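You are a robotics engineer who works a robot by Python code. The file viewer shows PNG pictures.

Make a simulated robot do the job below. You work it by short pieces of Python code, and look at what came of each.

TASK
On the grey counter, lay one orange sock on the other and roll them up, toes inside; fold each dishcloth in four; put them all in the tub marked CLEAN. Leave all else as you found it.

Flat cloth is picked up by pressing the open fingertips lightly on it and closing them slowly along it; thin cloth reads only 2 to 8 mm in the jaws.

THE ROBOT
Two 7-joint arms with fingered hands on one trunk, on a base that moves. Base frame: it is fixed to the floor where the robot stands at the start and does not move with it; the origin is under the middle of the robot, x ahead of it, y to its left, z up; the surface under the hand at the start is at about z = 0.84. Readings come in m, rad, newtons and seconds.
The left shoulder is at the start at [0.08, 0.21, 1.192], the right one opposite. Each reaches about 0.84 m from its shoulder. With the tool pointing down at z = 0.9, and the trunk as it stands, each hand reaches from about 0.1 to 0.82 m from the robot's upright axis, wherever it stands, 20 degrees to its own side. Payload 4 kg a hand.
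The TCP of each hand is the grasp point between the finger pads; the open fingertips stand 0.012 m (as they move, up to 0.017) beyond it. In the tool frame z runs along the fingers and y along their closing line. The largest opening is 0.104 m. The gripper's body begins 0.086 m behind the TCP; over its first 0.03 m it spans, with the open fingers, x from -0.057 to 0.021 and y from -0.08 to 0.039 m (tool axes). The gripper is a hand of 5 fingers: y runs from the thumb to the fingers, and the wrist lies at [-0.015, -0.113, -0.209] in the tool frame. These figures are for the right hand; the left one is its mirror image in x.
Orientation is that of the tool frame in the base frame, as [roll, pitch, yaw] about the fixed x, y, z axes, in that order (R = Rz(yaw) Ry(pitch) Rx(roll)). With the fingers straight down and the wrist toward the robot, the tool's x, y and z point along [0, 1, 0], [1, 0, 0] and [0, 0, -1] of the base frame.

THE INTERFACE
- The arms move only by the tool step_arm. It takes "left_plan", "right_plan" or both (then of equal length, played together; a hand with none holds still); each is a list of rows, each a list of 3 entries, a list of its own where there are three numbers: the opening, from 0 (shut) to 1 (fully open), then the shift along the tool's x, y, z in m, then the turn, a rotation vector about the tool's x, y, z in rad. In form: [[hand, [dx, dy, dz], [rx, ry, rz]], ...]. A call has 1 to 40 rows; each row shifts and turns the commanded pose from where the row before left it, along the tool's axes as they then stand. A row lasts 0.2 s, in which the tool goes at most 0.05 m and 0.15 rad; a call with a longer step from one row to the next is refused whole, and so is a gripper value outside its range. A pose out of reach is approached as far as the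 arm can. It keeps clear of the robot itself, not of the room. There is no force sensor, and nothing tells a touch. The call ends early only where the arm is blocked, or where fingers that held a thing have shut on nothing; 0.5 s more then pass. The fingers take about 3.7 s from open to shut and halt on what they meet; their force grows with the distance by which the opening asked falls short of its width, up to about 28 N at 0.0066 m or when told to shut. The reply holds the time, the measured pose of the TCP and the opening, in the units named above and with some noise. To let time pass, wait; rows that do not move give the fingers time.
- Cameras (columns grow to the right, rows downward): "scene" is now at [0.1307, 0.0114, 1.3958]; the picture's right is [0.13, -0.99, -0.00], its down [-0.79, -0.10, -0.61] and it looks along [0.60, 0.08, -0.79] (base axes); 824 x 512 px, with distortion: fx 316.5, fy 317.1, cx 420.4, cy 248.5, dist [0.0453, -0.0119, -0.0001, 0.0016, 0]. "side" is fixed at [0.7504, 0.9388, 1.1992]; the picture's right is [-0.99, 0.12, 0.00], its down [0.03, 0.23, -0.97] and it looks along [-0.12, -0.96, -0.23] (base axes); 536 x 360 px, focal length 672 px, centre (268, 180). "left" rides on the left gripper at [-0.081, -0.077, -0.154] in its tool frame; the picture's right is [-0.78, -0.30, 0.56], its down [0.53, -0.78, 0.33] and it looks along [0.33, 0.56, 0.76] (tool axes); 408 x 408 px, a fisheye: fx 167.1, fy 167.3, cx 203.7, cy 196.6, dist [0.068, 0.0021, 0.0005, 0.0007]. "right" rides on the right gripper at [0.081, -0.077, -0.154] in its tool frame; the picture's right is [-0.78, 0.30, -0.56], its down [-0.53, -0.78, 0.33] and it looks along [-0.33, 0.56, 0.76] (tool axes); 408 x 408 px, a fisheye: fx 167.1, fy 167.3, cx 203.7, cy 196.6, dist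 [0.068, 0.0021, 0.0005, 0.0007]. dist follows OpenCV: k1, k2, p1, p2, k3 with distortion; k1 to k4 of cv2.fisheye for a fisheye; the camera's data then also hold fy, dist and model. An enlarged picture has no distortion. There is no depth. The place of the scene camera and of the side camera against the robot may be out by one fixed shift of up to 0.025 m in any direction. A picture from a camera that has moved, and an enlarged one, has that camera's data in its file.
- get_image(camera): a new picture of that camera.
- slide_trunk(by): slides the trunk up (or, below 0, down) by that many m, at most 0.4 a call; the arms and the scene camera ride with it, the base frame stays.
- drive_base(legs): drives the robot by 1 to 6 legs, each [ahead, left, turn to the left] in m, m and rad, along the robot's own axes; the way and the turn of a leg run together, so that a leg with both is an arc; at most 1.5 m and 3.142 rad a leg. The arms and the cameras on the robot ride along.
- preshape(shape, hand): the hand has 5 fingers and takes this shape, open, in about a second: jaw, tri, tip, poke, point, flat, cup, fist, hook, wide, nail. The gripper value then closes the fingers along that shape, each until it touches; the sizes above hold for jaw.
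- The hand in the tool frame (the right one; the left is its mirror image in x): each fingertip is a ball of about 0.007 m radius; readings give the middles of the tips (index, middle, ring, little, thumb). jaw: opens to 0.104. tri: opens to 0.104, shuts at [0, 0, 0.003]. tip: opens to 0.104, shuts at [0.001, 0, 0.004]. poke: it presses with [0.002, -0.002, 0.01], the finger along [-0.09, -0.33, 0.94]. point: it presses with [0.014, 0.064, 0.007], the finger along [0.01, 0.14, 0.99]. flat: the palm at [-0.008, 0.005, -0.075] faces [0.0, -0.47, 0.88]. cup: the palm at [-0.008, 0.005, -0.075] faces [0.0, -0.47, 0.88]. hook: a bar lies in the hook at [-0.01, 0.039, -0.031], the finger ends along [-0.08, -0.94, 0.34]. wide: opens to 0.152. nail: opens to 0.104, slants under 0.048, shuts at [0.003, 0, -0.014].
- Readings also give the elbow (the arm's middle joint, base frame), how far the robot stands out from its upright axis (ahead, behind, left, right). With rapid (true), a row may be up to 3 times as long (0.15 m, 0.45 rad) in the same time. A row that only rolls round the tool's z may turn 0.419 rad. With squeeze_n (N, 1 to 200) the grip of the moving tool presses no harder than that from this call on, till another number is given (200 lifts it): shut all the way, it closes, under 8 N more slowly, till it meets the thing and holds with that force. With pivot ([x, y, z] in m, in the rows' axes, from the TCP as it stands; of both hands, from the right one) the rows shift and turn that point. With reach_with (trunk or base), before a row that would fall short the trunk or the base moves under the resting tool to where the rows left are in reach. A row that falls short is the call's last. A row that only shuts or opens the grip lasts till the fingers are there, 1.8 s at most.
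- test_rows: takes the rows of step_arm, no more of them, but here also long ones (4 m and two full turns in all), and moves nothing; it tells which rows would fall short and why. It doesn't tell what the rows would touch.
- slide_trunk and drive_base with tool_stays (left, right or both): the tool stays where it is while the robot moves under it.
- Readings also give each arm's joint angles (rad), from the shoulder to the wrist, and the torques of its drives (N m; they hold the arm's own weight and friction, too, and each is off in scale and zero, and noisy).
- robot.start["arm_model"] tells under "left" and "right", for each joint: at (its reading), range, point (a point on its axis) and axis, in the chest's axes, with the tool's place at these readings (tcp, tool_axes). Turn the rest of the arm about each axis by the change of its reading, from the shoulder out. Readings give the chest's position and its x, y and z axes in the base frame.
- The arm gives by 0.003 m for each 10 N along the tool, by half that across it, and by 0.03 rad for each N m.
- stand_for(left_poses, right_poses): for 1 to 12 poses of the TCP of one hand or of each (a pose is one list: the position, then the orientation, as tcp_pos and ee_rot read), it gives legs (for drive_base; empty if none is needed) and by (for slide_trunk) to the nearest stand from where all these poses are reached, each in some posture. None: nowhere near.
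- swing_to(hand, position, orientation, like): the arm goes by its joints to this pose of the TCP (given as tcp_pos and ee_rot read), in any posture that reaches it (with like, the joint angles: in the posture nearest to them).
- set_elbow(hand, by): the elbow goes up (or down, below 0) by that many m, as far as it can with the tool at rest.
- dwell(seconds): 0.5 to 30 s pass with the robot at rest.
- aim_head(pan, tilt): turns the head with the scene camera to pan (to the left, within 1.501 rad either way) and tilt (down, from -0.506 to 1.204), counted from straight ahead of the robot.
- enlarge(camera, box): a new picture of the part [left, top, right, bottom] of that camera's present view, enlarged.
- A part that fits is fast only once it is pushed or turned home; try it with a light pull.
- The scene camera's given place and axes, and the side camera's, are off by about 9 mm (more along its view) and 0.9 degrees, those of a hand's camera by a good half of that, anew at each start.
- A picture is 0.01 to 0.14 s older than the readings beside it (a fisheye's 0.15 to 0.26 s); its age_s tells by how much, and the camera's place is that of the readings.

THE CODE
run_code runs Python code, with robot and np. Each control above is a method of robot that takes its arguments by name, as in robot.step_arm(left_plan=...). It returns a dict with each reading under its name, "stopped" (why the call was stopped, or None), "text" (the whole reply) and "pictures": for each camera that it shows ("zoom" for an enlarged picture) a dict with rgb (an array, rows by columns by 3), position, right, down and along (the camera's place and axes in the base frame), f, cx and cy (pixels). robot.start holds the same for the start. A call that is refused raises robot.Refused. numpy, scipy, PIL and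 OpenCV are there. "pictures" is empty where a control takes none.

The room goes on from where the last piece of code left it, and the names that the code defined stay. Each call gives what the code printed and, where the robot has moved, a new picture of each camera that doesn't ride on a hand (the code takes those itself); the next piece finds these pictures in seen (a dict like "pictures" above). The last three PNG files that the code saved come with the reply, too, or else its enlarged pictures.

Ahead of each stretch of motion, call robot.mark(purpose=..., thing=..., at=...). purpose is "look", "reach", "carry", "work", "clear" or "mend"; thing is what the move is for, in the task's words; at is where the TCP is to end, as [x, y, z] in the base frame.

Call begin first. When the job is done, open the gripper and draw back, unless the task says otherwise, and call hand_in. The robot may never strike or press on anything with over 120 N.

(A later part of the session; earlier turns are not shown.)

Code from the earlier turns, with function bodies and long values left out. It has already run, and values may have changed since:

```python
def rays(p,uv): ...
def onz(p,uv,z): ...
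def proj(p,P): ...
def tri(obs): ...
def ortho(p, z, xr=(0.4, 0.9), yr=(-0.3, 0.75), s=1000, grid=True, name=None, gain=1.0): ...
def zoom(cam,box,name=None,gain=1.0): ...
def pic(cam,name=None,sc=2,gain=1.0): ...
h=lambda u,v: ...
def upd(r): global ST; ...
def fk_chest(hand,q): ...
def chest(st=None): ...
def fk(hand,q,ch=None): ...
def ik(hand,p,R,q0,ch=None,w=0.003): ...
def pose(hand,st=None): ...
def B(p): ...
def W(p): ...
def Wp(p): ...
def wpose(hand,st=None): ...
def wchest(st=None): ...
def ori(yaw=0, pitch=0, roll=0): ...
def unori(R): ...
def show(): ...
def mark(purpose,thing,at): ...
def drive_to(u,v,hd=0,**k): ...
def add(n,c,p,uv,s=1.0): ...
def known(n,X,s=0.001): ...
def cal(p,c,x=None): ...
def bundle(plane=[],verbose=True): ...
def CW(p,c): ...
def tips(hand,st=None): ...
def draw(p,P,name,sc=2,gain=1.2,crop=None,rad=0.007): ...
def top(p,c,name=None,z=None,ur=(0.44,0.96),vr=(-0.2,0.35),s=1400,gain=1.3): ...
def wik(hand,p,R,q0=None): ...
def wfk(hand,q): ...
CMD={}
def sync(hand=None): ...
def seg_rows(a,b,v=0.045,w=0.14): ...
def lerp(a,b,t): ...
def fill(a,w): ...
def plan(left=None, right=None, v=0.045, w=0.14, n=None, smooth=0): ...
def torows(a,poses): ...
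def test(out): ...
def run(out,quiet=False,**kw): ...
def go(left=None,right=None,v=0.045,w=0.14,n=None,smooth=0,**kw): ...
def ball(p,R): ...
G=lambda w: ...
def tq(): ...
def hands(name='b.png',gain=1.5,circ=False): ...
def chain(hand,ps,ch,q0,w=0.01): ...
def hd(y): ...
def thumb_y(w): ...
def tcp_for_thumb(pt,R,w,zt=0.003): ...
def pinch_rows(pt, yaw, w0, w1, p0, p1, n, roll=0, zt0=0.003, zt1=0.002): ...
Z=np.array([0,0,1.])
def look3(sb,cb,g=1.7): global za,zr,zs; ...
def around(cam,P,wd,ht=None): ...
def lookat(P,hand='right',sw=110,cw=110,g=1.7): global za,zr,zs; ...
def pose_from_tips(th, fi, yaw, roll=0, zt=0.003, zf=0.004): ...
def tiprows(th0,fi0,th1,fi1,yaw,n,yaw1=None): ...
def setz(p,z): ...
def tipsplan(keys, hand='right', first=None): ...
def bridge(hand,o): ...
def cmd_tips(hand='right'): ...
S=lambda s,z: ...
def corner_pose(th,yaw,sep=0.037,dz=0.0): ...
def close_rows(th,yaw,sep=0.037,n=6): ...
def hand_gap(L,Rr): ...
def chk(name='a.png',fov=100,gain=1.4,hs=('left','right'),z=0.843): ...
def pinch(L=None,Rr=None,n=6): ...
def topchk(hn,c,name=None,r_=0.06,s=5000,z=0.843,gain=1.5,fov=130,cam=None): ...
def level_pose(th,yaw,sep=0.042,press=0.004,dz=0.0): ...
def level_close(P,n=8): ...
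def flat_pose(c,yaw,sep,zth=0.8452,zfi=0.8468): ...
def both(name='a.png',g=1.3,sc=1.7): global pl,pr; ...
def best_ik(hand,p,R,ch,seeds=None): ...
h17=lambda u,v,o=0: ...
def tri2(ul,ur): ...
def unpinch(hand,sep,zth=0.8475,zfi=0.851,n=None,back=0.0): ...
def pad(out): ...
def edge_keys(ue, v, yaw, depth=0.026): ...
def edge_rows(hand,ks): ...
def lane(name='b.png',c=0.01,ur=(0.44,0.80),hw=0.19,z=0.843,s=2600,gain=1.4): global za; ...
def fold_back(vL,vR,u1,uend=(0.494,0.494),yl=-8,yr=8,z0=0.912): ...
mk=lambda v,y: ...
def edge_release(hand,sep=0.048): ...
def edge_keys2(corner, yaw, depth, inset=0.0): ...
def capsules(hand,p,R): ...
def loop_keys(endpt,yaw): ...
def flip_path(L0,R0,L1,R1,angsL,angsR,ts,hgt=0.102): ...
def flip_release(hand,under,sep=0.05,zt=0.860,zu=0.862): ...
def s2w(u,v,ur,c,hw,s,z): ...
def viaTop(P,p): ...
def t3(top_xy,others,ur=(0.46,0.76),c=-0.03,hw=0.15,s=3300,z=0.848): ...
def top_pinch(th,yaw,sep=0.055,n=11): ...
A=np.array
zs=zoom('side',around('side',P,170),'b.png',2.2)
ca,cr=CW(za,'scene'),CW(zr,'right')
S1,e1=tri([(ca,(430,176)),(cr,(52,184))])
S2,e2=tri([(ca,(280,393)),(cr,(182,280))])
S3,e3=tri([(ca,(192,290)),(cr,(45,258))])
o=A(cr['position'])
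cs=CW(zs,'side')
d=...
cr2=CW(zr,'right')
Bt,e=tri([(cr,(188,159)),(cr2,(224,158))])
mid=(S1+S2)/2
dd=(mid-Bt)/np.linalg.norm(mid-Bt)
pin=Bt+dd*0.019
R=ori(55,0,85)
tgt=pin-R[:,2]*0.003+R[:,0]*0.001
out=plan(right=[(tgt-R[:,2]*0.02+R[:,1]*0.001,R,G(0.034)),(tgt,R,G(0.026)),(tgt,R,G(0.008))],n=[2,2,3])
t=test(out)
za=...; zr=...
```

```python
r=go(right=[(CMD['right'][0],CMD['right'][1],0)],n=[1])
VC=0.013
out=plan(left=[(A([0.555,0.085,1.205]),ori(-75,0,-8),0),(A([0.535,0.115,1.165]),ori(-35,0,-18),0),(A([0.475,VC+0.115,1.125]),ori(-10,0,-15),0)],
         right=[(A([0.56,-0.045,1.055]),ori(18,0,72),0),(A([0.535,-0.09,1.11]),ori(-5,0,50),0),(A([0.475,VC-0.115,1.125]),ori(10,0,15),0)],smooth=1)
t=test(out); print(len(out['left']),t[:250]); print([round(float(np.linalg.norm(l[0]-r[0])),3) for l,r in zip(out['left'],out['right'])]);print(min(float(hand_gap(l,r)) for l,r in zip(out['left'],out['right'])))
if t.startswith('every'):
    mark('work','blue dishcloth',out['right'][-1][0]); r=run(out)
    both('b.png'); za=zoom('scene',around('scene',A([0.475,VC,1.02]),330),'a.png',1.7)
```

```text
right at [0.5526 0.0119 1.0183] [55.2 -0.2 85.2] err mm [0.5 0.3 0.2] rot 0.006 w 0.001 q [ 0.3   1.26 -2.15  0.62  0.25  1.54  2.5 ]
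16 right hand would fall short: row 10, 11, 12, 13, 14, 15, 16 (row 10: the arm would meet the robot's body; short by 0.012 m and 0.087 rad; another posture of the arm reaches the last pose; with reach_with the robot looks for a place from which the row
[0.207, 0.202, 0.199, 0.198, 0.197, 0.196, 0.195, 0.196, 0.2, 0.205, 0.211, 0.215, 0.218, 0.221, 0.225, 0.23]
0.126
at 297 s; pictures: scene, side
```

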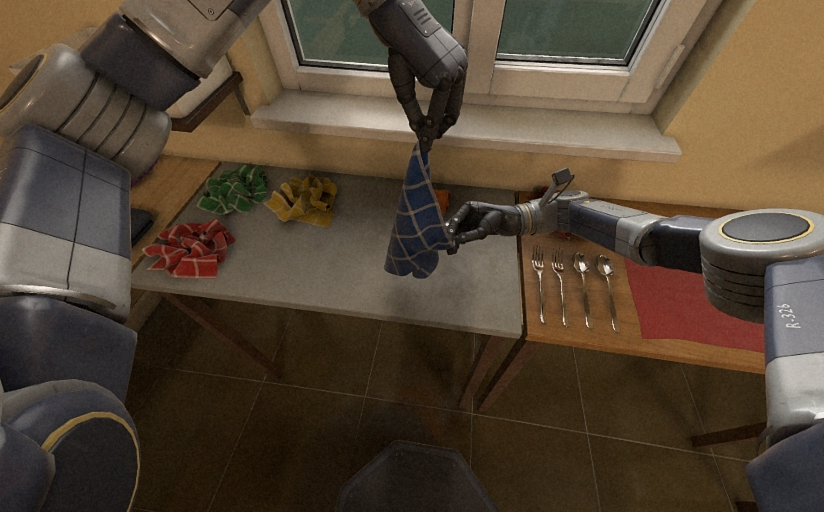

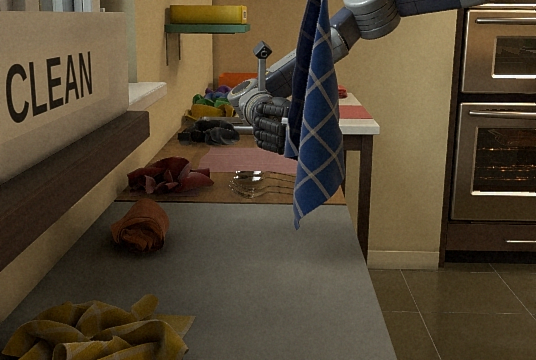

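```python
Lw=[(A([0.565,0.08,1.20]),ori(-75,0,-8),0),(A([0.57,0.10,1.165]),ori(-40,0,-18),0),(A([0.54,0.12,1.135]),ori(-18,0,-18),0),(A([0.48,VC+0.115,1.12]),ori(-10,0,-15),0)]
best=None
for y2,r2,y3,r3 in[(-15,68,-15,42),(-25,68,-20,45),(-10,60,0,35),(-30,75,-25,45),(0,55,10,30)]:
    Rw=[(A([0.57,-0.04,1.035]),ori(20,0,80),0),(A([0.585,-0.085,1.06]),ori(y2,0,r2),0),(A([0.555,-0.10,1.10]),ori(y3,0,r3),0),(A([0.48,VC-0.115,1.12]),ori(10,0,15),0)]
    out=plan(left=Lw,right=Rw,smooth=1); t=test(out); print(y2,r2,y3,r3,len(out['left']),t[:150].replace('\n','|'))
    if t.startswith('every') and best is None: best=out
if best: print([round(float(np.linalg.norm(l[0]-r[0])),3) for l,r in zip(best['left'],best['right'])])
```

```text
-15 68 -15 42 19 every row is in reach|left fingertips at the last pose, as now bent (base frame): [[0.497, 0.047, 1.116], [0.496, 0.069, 1.115], [0.502, 0.084, 1.111]
-25 68 -20 45 20 every row is in reach|left fingertips at the last pose, as now bent (base frame): [[0.497, 0.047, 1.116], [0.496, 0.069, 1.115], [0.502, 0.083, 1.111]
-10 60 0 35 17 every row is in reach|left fingertips at the last pose, as now bent (base frame): [[0.497, 0.047, 1.116], [0.496, 0.069, 1.114], [0.502, 0.084, 1.111]
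-30 75 -25 45 22 every row is in reach|left fingertips at the last pose, as now bent (base frame): [[0.497, 0.047, 1.116], [0.496, 0.069, 1.114], [0.502, 0.083, 1.111]
0 55 10 30 16 right hand would fall short: row 13, 14, 15, 16 (row 13: joint 5, 7 at its end (1 is at the shoulder); short by 0.014 m and 0.122 rad; another posture
[0.209, 0.206, 0.204, 0.204, 0.203, 0.203, 0.203, 0.205, 0.208, 0.212, 0.213, 0.215, 0.218, 0.222, 0.224, 0.225, 0.227, 0.228, 0.23]
at 297 s; pictures: scene, side
```

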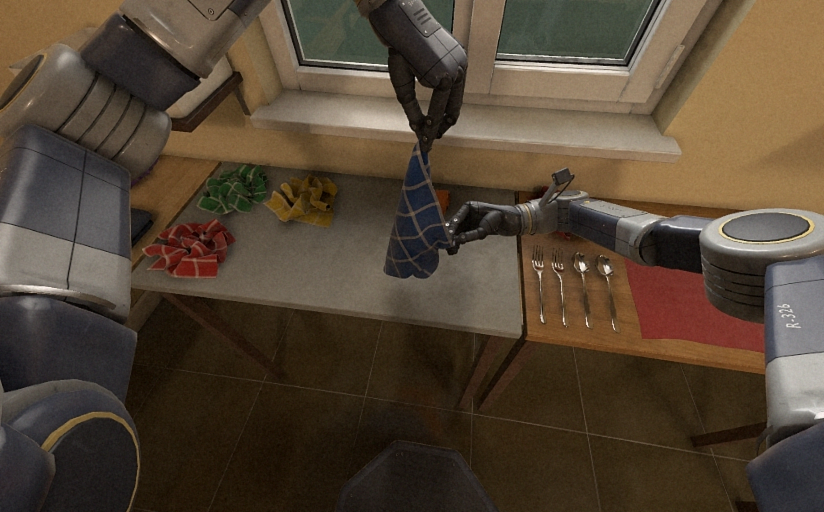

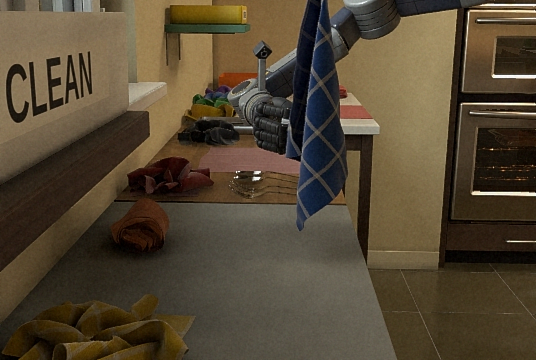

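```python
mark('work','blue dishcloth',best['right'][-1][0]); r=run(best)
both('b.png'); za=zoom('scene',around('scene',A([0.475,VC,1.02]),330),'a.png',1.7)
```

```text
left at [0.4795 0.1292 1.1193] [-10.4  -0.2 -15.3] err mm [-0.5  1.2 -0.7] rot 0.01 w 0.0 q [ 1.1   1.69 -1.4   2.24  1.32 -1.09  1.17]
right at [ 0.4803 -0.1022  1.1199] [ 9.8 -0.  15.3] err mm [ 0.3 -0.2 -0.1] rot 0.006 w 0.0 q [ 1.09  1.55 -1.33  2.24  1.28 -1.22  1.11]
at 304 s; pictures: scene, side, b.png, a.png
```

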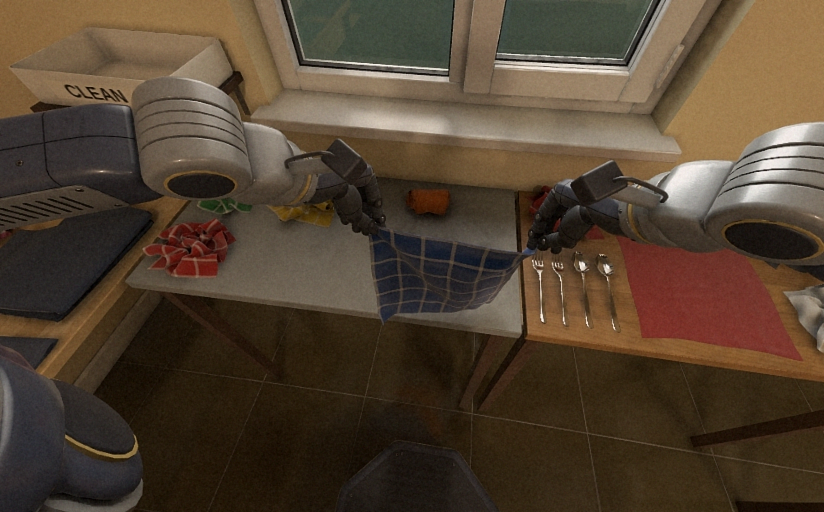

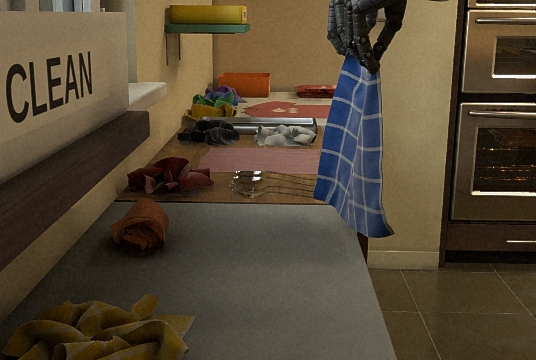

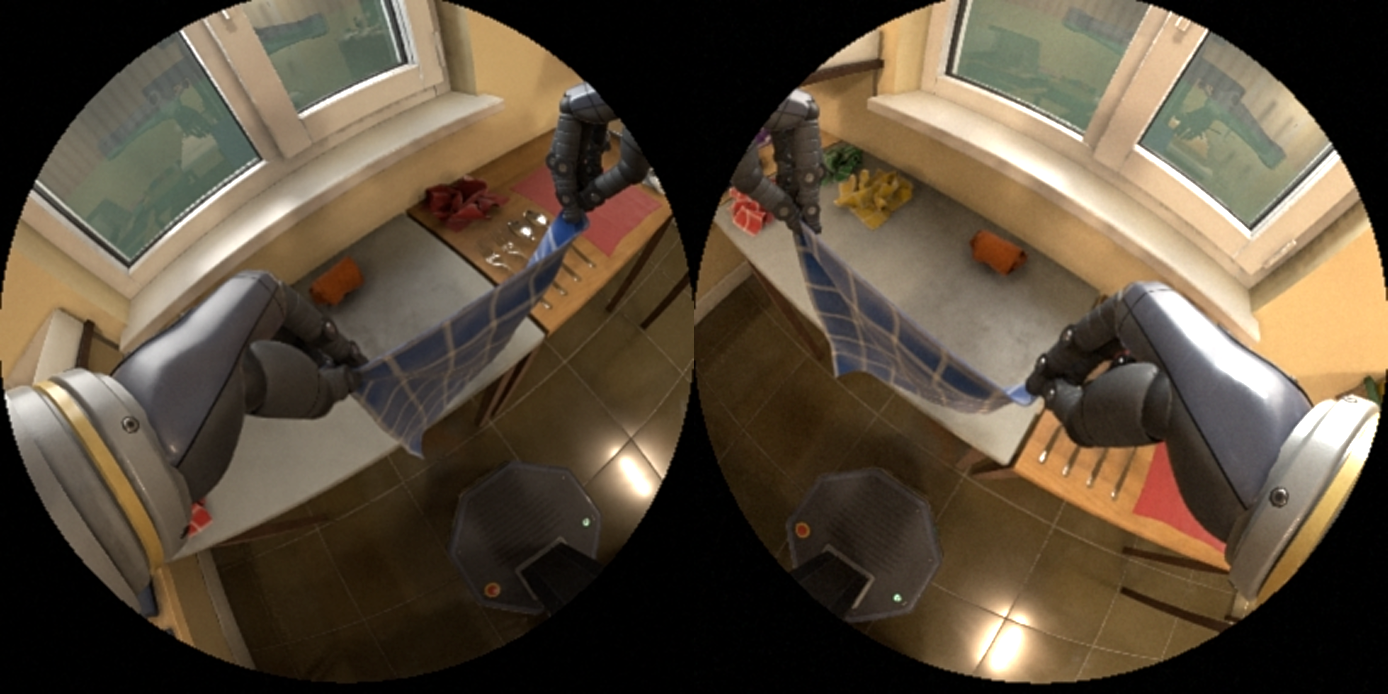

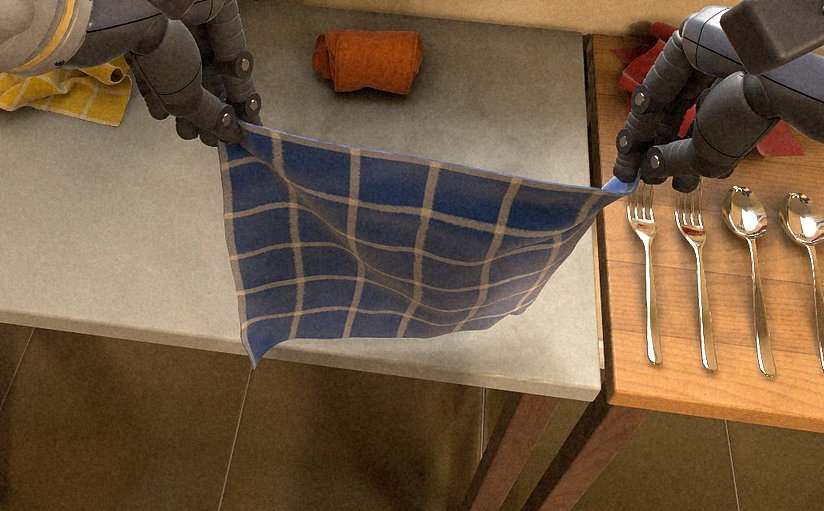

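```python
def pair(u,z,hs=0.118,yl=-10,yr=10,rl=-15,rr=15,pl=0,vc=None):
    vc=VC if vc is None else vc
    return (A([u,vc+hs,z]),ori(yl,pl,rl),0),(A([u,vc-hs,z]),ori(yr,pl,rr),0)
def pplan(ps,**kw): return plan(left=[p[0] for p in ps],right=[p[1] for p in ps],**kw)
out=pplan([pair(0.43,1.105,yr=-8,yl=-8),pair(0.425,1.04,yr=-12,yl=-8),pair(0.44,0.99,yr=-12,yl=-8)],n=[3,3,3],smooth=1)
t=test(out); print(t[:200])
if t.startswith('every'):
    mark('work','blue dishcloth',out['right'][-1][0]); r=run(out)
    both('b.png'); za=zoom('scene',around('scene',A([0.45,VC,0.9]),260),'a.png',1.7)
```

```text
every row is in reach
left fingertips at the last pose, as now bent (base frame): [[0.459, 0.056, 0.986], [0.456, 0.078, 0.985], [0.462, 0.092, 0.981], [0.469, 0.109, 0.99], [0.457, 0.066, 0.989]]
rig
left at [0.4411 0.1315 0.9902] [ -8.    0.1 -15.1] err mm [1.1 0.5 0.2] rot 0.003 w 0.0 q [ 1.16  1.37 -1.96  2.34  0.59 -0.99  1.4 ]
right at [ 0.4405 -0.1042  0.9897] [-11.8  -0.1  15.4] err mm [ 0.5  0.8 -0.3] rot 0.008 w 0.0 q [ 0.98  1.36 -2.01  2.39  0.4  -1.34  1.92]
at 308 s; pictures: scene, side, b.png, a.png
```

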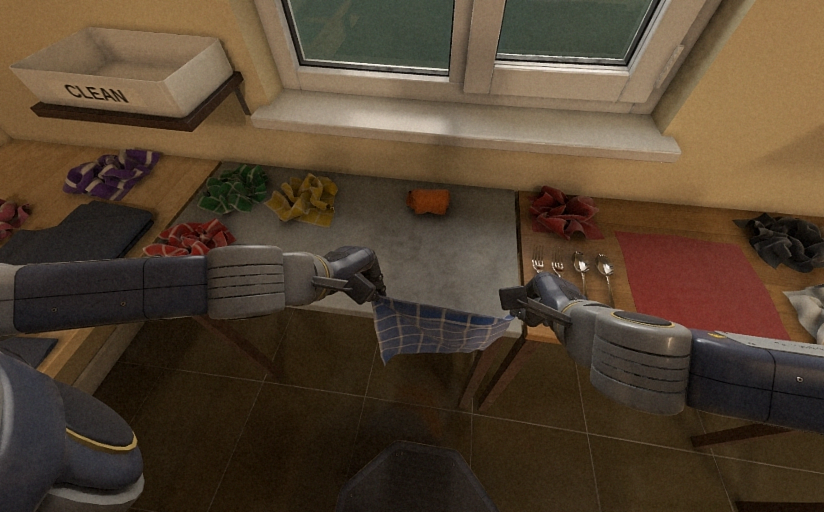

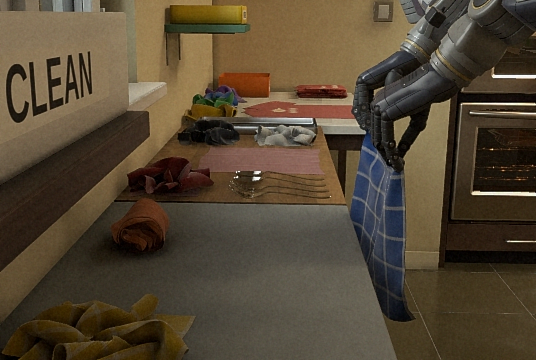

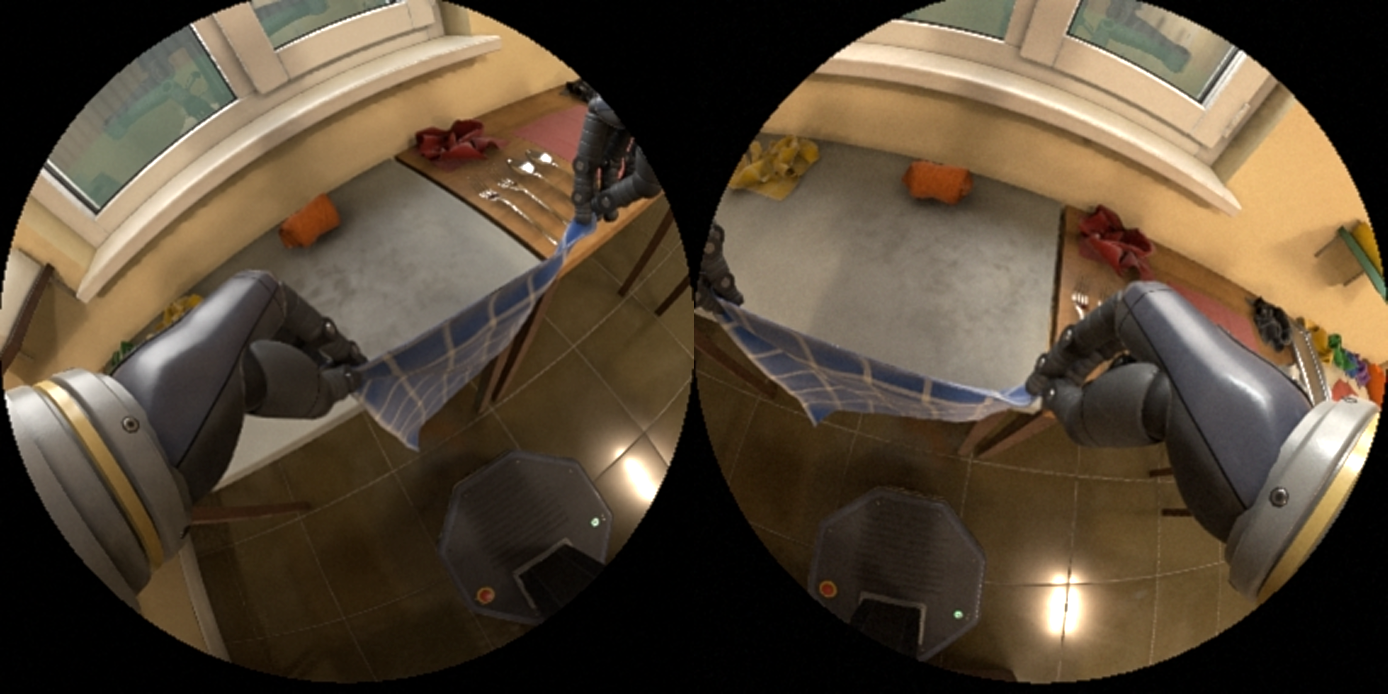

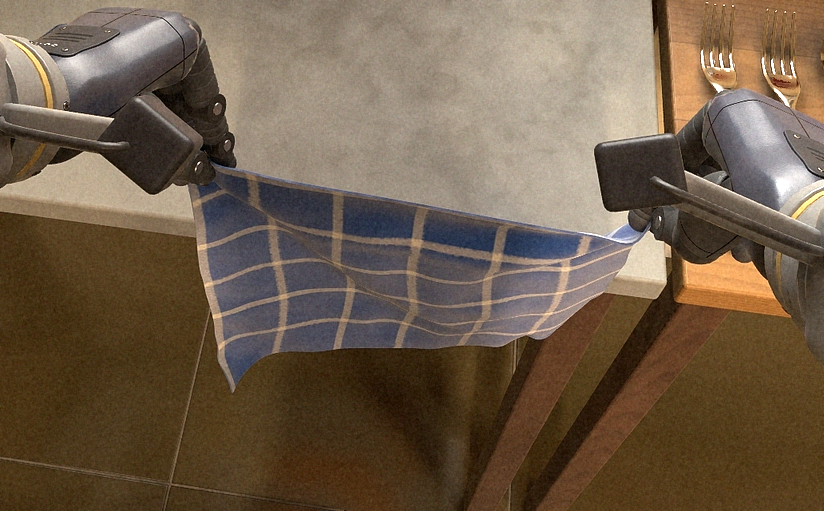

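```python
out=pplan([pair(0.48,0.945,yr=-8,yl=-8,rl=-10,rr=10),pair(0.55,0.915,yr=0,yl=-8,rl=-5,rr=5),pair(0.69,0.908,yr=8,yl=-8,rl=0,rr=0)],n=[3,4,8],smooth=1)
t=test(out); print(t[:200])
if t.startswith('every'):
    mark('work','blue dishcloth',out['right'][-1][0]); r=run(out)
    both('b.png'); lane('a.png',c=VC,ur=(0.42,0.76))
```

```text
every row is in reach
left fingertips at the last pose, as now bent (base frame): [[0.706, 0.021, 0.902], [0.703, 0.042, 0.906], [0.71, 0.057, 0.907], [0.716, 0.071, 0.92], [0.704, 0.03, 0.907]]
right
left at [0.6903 0.1308 0.9082] [-8.  -0.2 -0.4] err mm [ 0.3 -0.2  0.2] rot 0.008 w 0.0 q [ 0.52  1.36 -1.87  1.31  0.85 -0.79  1.03]
right at [ 0.6911 -0.1037  0.9083] [ 7.9 -0.1  0.1] err mm [1.1 1.3 0.3] rot 0.003 w 0.0 q [ 0.48  1.47 -2.01  1.31  0.93 -0.7   1.12]
at 313 s; pictures: scene, side, b.png, a.png
```

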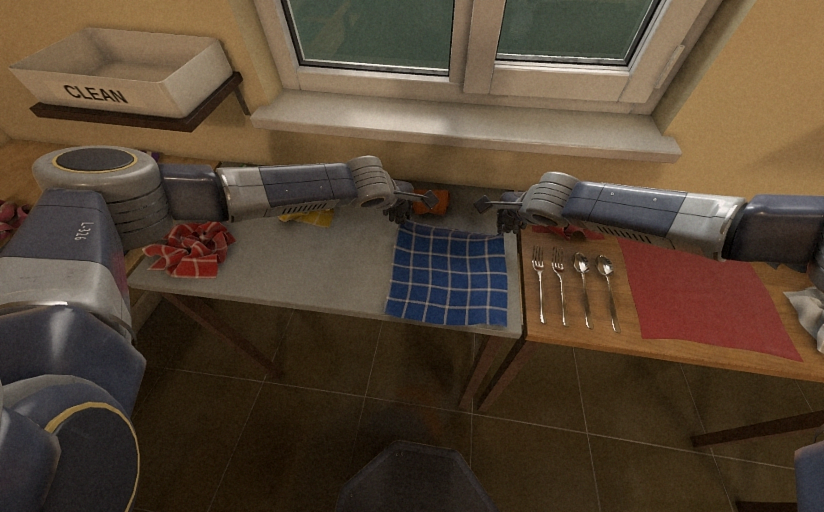

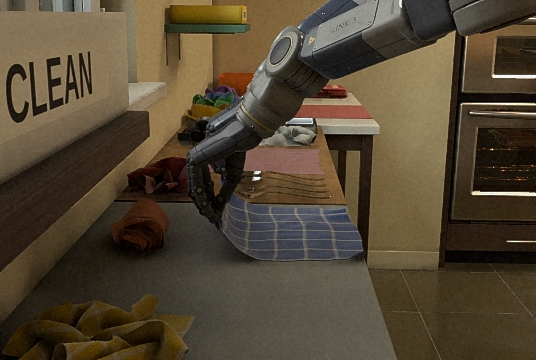

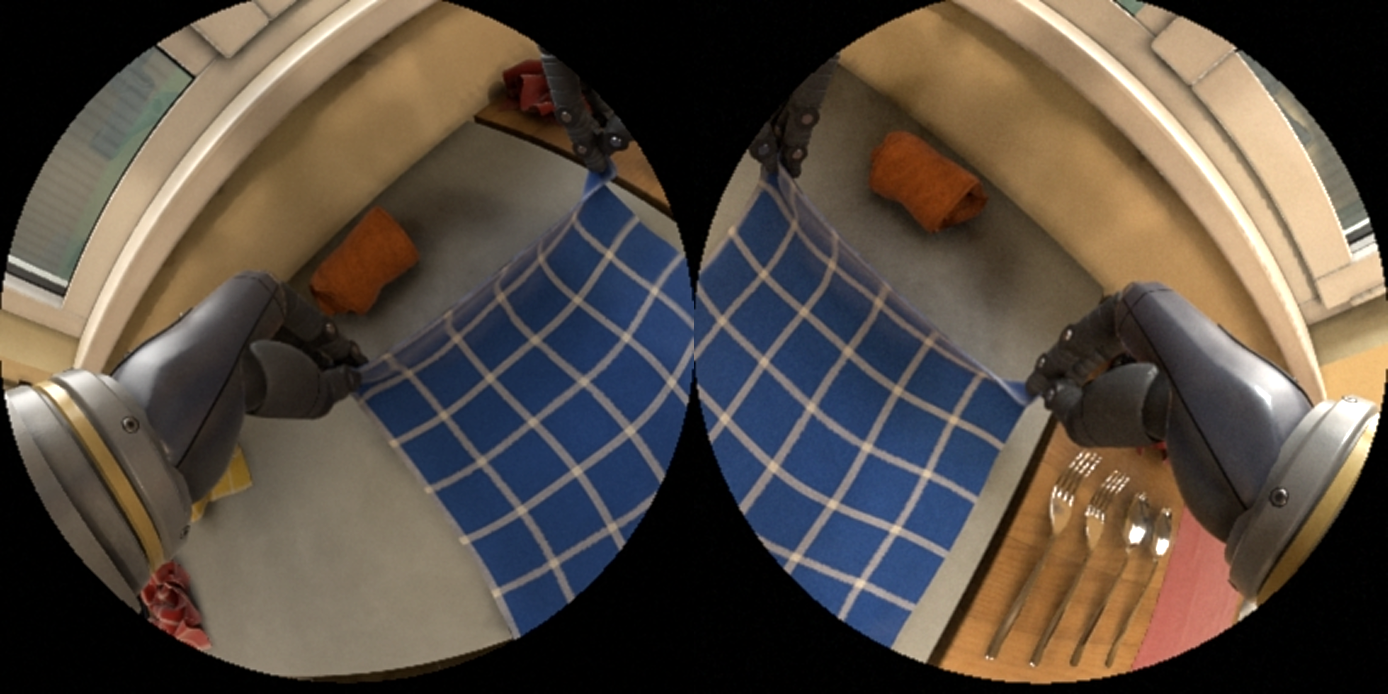

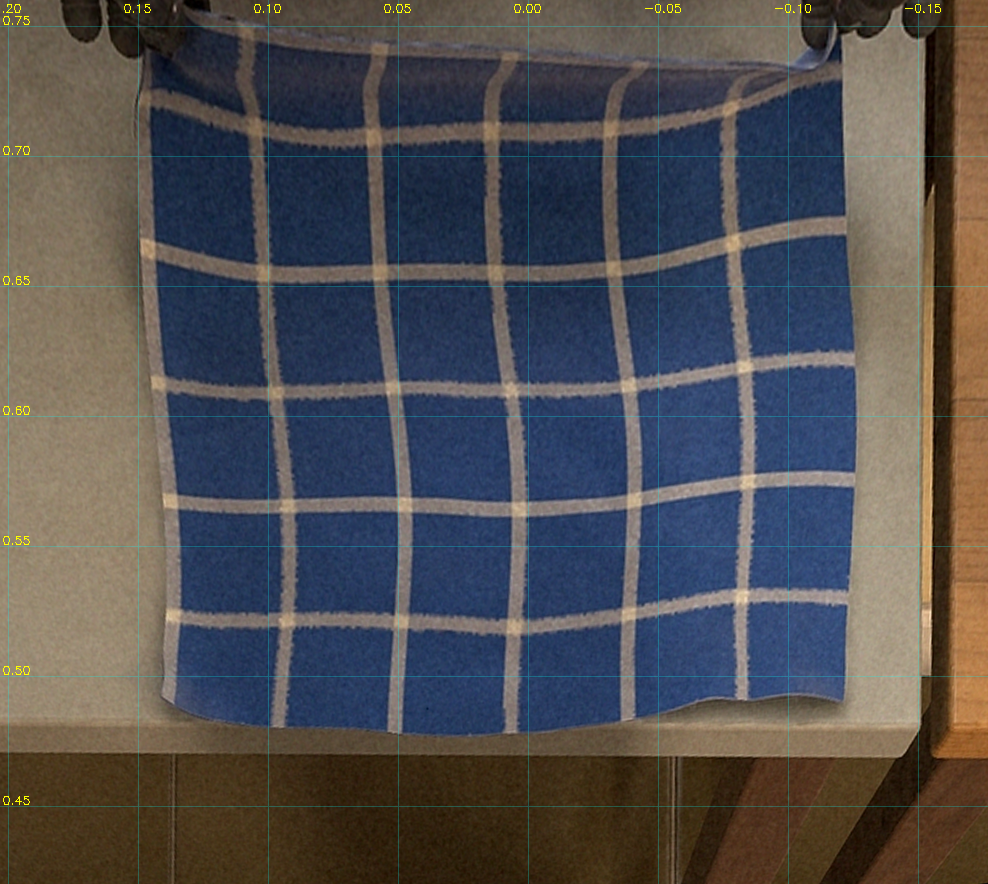

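```python
VC=0.011
kw=dict(yl=-10,yr=8,rl=0,rr=0)
out=pplan([pair(0.708,0.908,**kw),pair(0.678,0.945,**kw),pair(0.63,0.958,**kw),pair(0.578,0.945,**kw),pair(0.54,0.91,**kw),pair(0.524,0.882,**kw)],n=[2,3,3,3,3,2])
t=test(out); print(t[:100])
if t.startswith('every'):
    mark('work','blue dishcloth',out['right'][-1][0]); r=run(out)
    both('b.png'); lane('a.png',c=VC,ur=(0.44,0.70))
```

```text
every row is in reach
left fingertips at the last pose, as now bent (base frame): [[0.542, 0.042, 0.
left at [0.5237 0.1297 0.8812] [-9.9  0.  -0.2] err mm [-0.3  0.7 -0.8] rot 0.003 w 0.0 q [ 0.79  1.24 -2.09  1.89  0.38 -1.01  1.42]
right at [ 0.5251 -0.1061  0.8817] [ 7.9 -0.1  0.1] err mm [ 1.1  0.9 -0.3] rot 0.003 w 0.0 q [ 0.74  1.36 -2.17  1.89  0.39 -0.97  1.58]
at 316 s; pictures: scene, side, b.png, a.png
```

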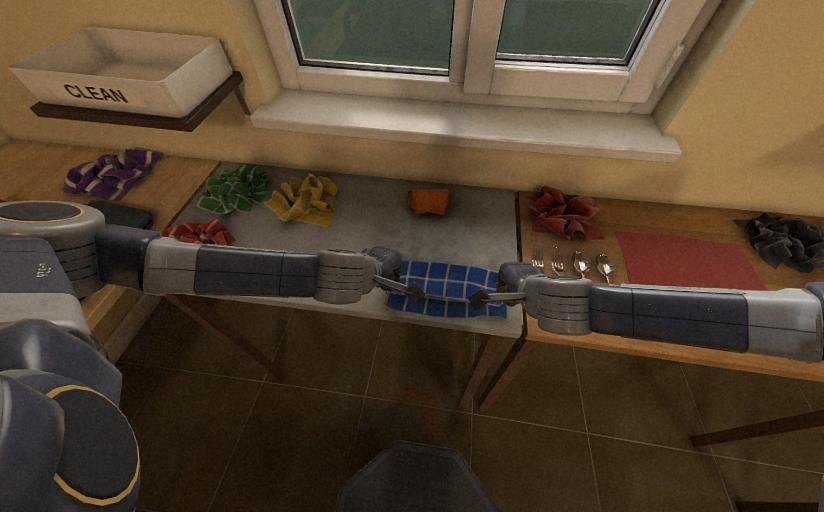

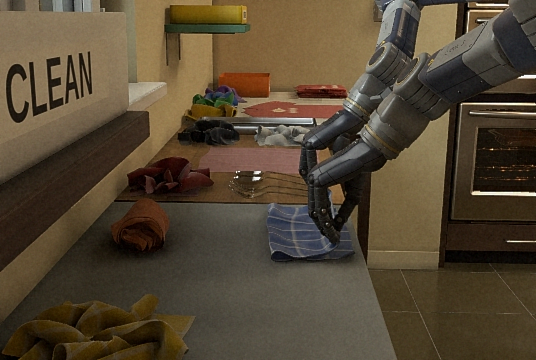

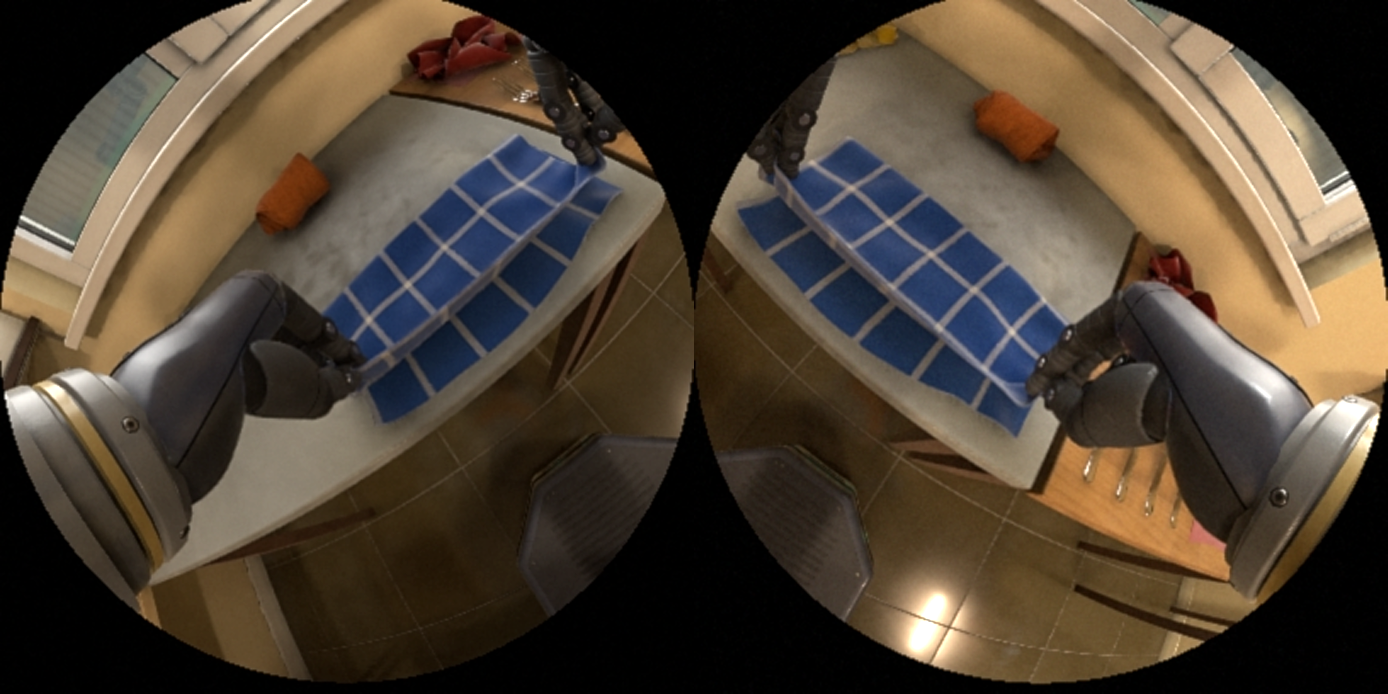

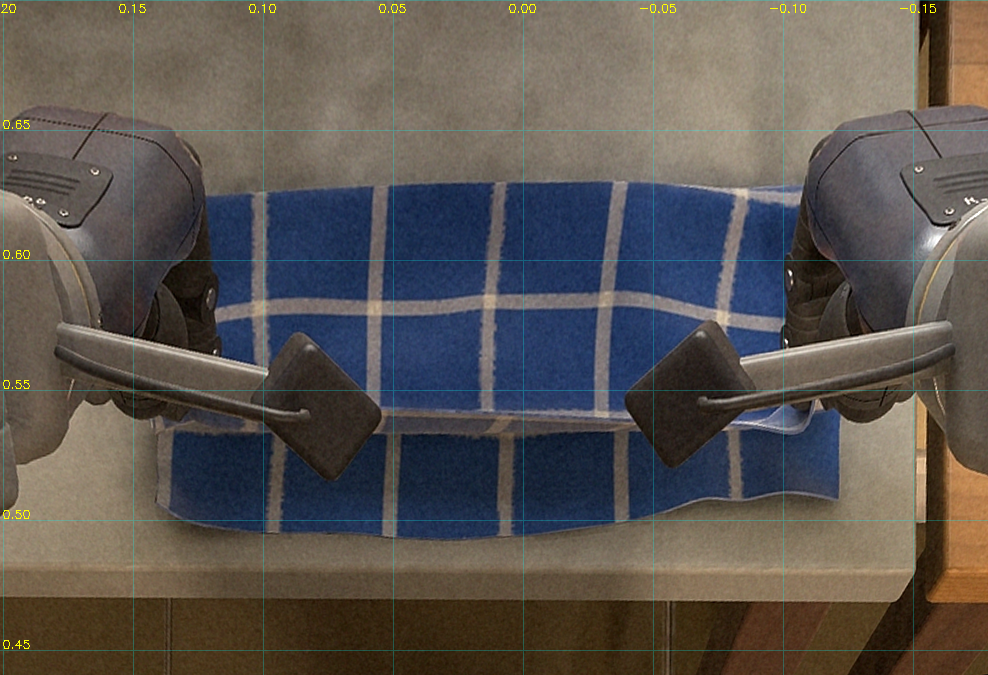

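```python
zl=zoom('left',around('left',A([0.525,0.07,0.87]),130),'a.png',1.5)
zr=zoom('right',around('right',A([0.525,-0.07,0.87]),130),'b.png',1.5)
zs=zoom('side',around('side',A([0.55,0.1,0.865]),120),'c.png',1.9)
```

```text
at 316 s; pictures: a.png, b.png, c.png
```

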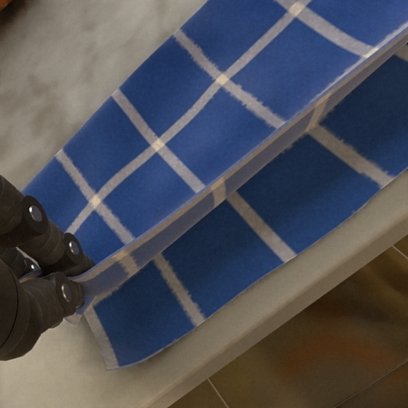

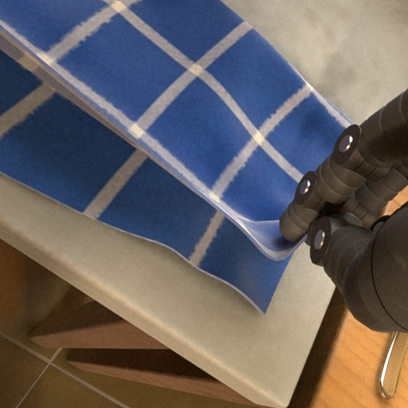

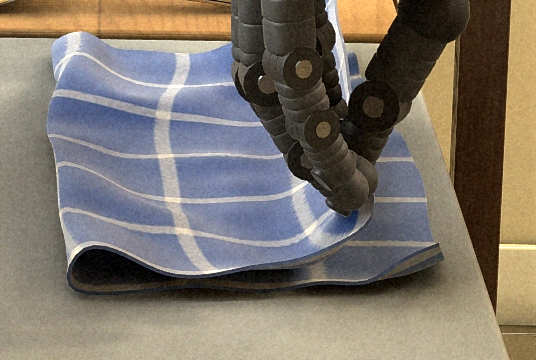

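```python
r=go(left=[(A([0.517,0.128,0.859]),ori(-10,0,0),0)],right=[(A([0.518,-0.107,0.859]),ori(8,0,0),0)],n=[3],quiet=True)
o={'left':edge_release('left'),'right':edge_release('right')}
n_=max(len(x) for x in o.values())
for k in o:
    o[k]+= [o[k][-1]]*(n_-len(o[k])); p,R,g=o[k][-1]; o[k]+=[(p+Z*0.012,R,g),(p+Z*0.028,R,g)]
mark('clear','blue dishcloth',o['right'][-1][0]); r=run(o)
both('b.png'); lane('a.png',c=VC,ur=(0.44,0.70))
```

```text
left at [0.5017 0.1316 0.8849] [-10.    3.    0.1] err mm [-0.3  0.9 -0.3] rot 0.002 w 0.0334 q [ 0.8   1.26 -2.09  1.94  0.44 -1.06  1.4 ]
right at [ 0.5041 -0.108   0.8853] [8.  2.8 0.2] err mm [1.3 1.1 0.1] rot 0.005 w 0.0339 q [ 0.75  1.38 -2.17  1.95  0.45 -0.99  1.57]
at 320 s; pictures: scene, side, b.png, a.png
```

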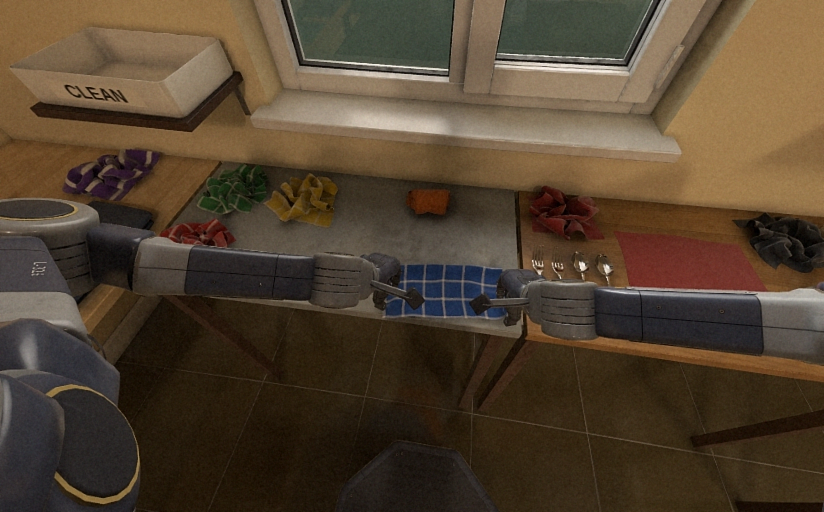

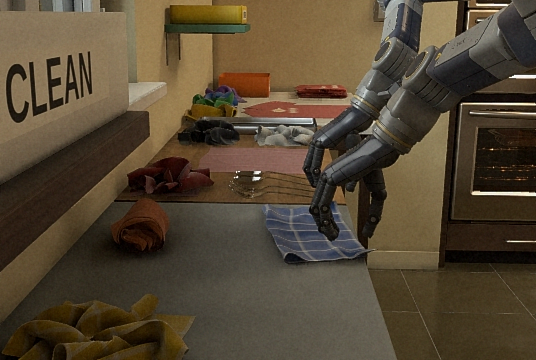

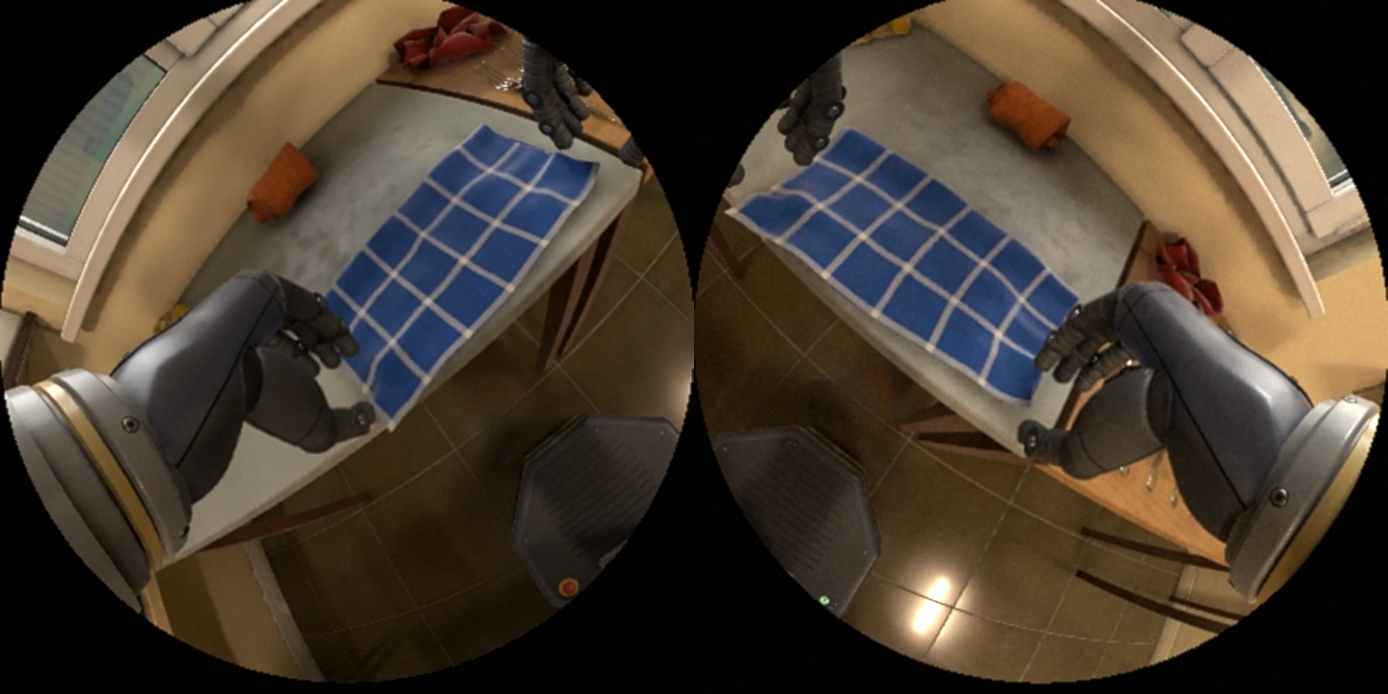

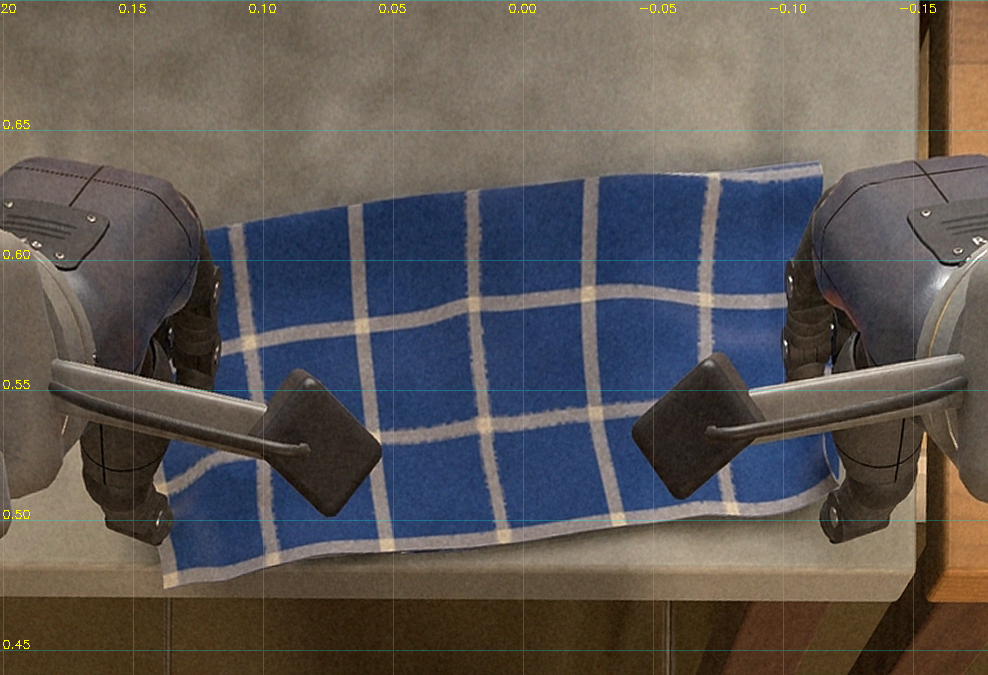

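```python
zl=zoom('left',around('left',A([0.53,0.125,0.848]),120),'a.png',1.5)
zr=zoom('right',around('right',A([0.52,-0.10,0.848]),120),'b.png',1.5)
zs=zoom('side',around('side',A([0.545,0.135,0.855]),120),'c.png',1.9)
zr2=zoom('right',around('right',A([0.545,0.135,0.85]),100))
```

```text
at 320 s; pictures: a.png, b.png, c.png
```

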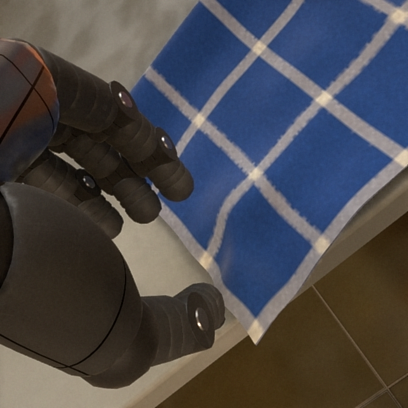

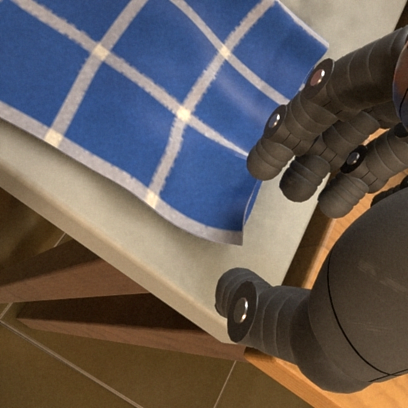

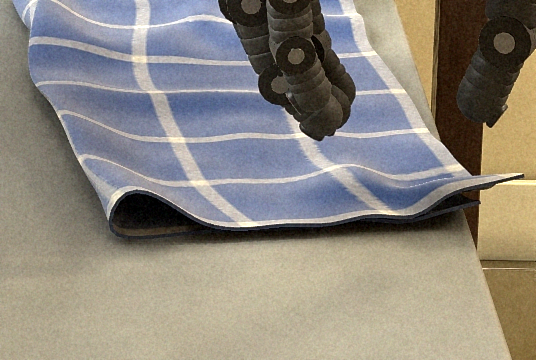

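```python
cs,cr2=CW(zs,'side'),CW(zr2,'right'); cl=CW(zl,'left')
Ct,e=tri([(cs,(523,175)),(cl,(256,345))]); print('top corner',Ct,e)
d=rays(cs,(478,201))[0]; os_=A(cs['position']); Cl=os_+d*(Ct[1]-os_[1])/d[1]; print('lower corner',Cl)
for uv in[(110,215),(135,190),(120,237)]:
    d=rays(cs,uv)[0]; print(uv,os_+d*(0.152-os_[1])/d[1])
top(zr2,'right','a.png',z=0.85,ur=(0.46,0.64),vr=(0.05,0.2),s=4000,gain=1.4)
def edge_keys3(corner,yaw,depth=0.03,drag=0.014):
    d=hd(yaw); c=np.array([corner[0],corner[1],0.]); L=lambda u,z: setz(c+d*(u-c[0])/d[0],z)
    f0=c+d*depth; f1=f0-d*drag; ut=min(c[0]-0.016,0.464)
    k0=(L(ut,0.835),setz(f0,0.8485),yaw,0)
    k1=(L(0.469,0.8385),setz(f1+d*0.002,0.8482),yaw,4)
    k2=(L(0.4725,0.8438),setz(f1,0.8485),yaw,2)
    k3=(setz(f1-d*0.0165,0.8492),setz(f1,0.8495),yaw,3)
    return [k0,k1,k2,k3]
ks=edge_keys3(Cl,-35); print([(k[0].round(4),k[1].round(4)) for k in ks])
```

```text
top corner [0.4644 0.1343 0.8583] [0.001, 0.001]
lower corner [0.4793 0.1343 0.8497]
(110, 215) [0.5964 0.152  0.85  ]
(135, 190) [0.5887 0.152  0.8584]
(120, 237) [0.5932 0.152  0.8427]
[(array([0.4633, 0.1455, 0.835 ]), array([0.5038, 0.1171, 0.8485])), (array([0.469 , 0.1415, 0.8385]), array([0.494 , 0.124 , 0.8482])), (array([0.4725, 0.1391, 0.8438]), array([0.4924, 0.1252, 0.8485])), (array([0.4789, 0.1346, 0.8492]), array([0.4924, 0.1252, 0.8495]))]
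at 320 s; pictures: a.png
```

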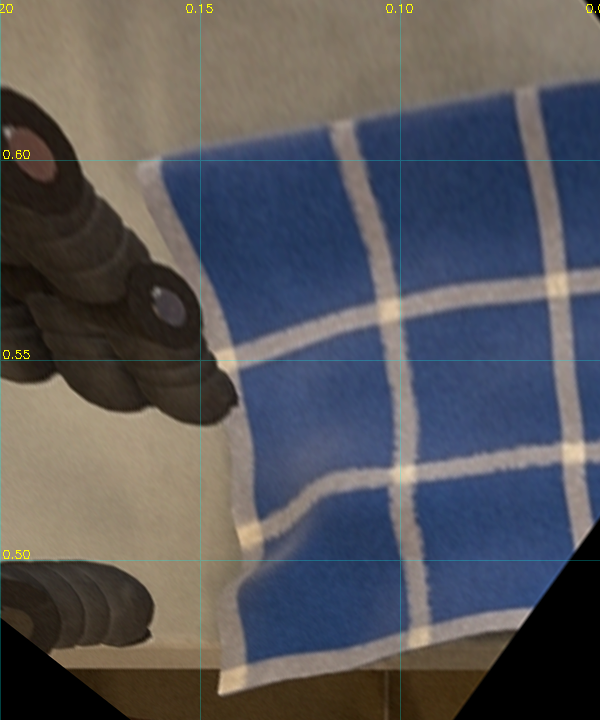

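```python
ks=edge_keys3(A([0.479,0.132]),-32,0.031,0.014); d=hd(-32)
ks[0]=(ks[0][0]-d*0.008,)+ks[0][1:]
P,rows=edge_rows('left',ks)
outL=plan(left=[(P[0]+Z*0.025,P[1],P[2]),P],n=[3,3])['left']+rows; outL.append((outL[-1][0],outL[-1][1],0))
outR=plan(right=[(A([0.55,-0.07,0.92]),ori(35,0,0),G(0.035)),(A([0.60,0.02,0.93]),ori(85,0,0),G(0.035))],smooth=1)['right']
n_=max(len(outL),len(outR)); outR=outR+[outR[-1]]*(n_-len(outR)); outL=outL+[outL[-1]]*(n_-len(outL))
out={'left':outL,'right':outR}; t=test(out); print(n_,t[:100],min(float(hand_gap(l,r)) for l,r in zip(outL,outR)))
if t.startswith('every'):
    mark('reach','blue dishcloth',outL[-1][0]); r=run(out)
    zl=zoom('left',around('left',wpose('left')[0],90),'a.png',1.5)
    zs=zoom('side',around('side',A([0.54,0.135,0.855]),120),'c.png',1.9)
    zr=zoom('right',around('right',A([0.54,0.10,0.85]),170),'b.png',1.4)
```

```text
18 every row is in reach
left fingertips at the last pose, as now bent (base frame): [[0.514, 0.036, 0. 0.061
left at [0.4869 0.1283 0.8526] [-32.1  -4.3  -0.2] err mm [ 0.2  1.1 -0.3] rot 0.008 w 0.0067 q [ 0.9   1.29 -2.32  1.9   0.12 -0.62  1.35]
right at [0.601  0.0209 0.9303] [84.7 -0.1 -0.1] err mm [1.  0.9 0.3] rot 0.006 w 0.0358 q [ 0.17  1.74 -2.44  1.19 -0.08  0.56  1.69]
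at 324 s; pictures: scene, side, a.png, c.png, b.png
```

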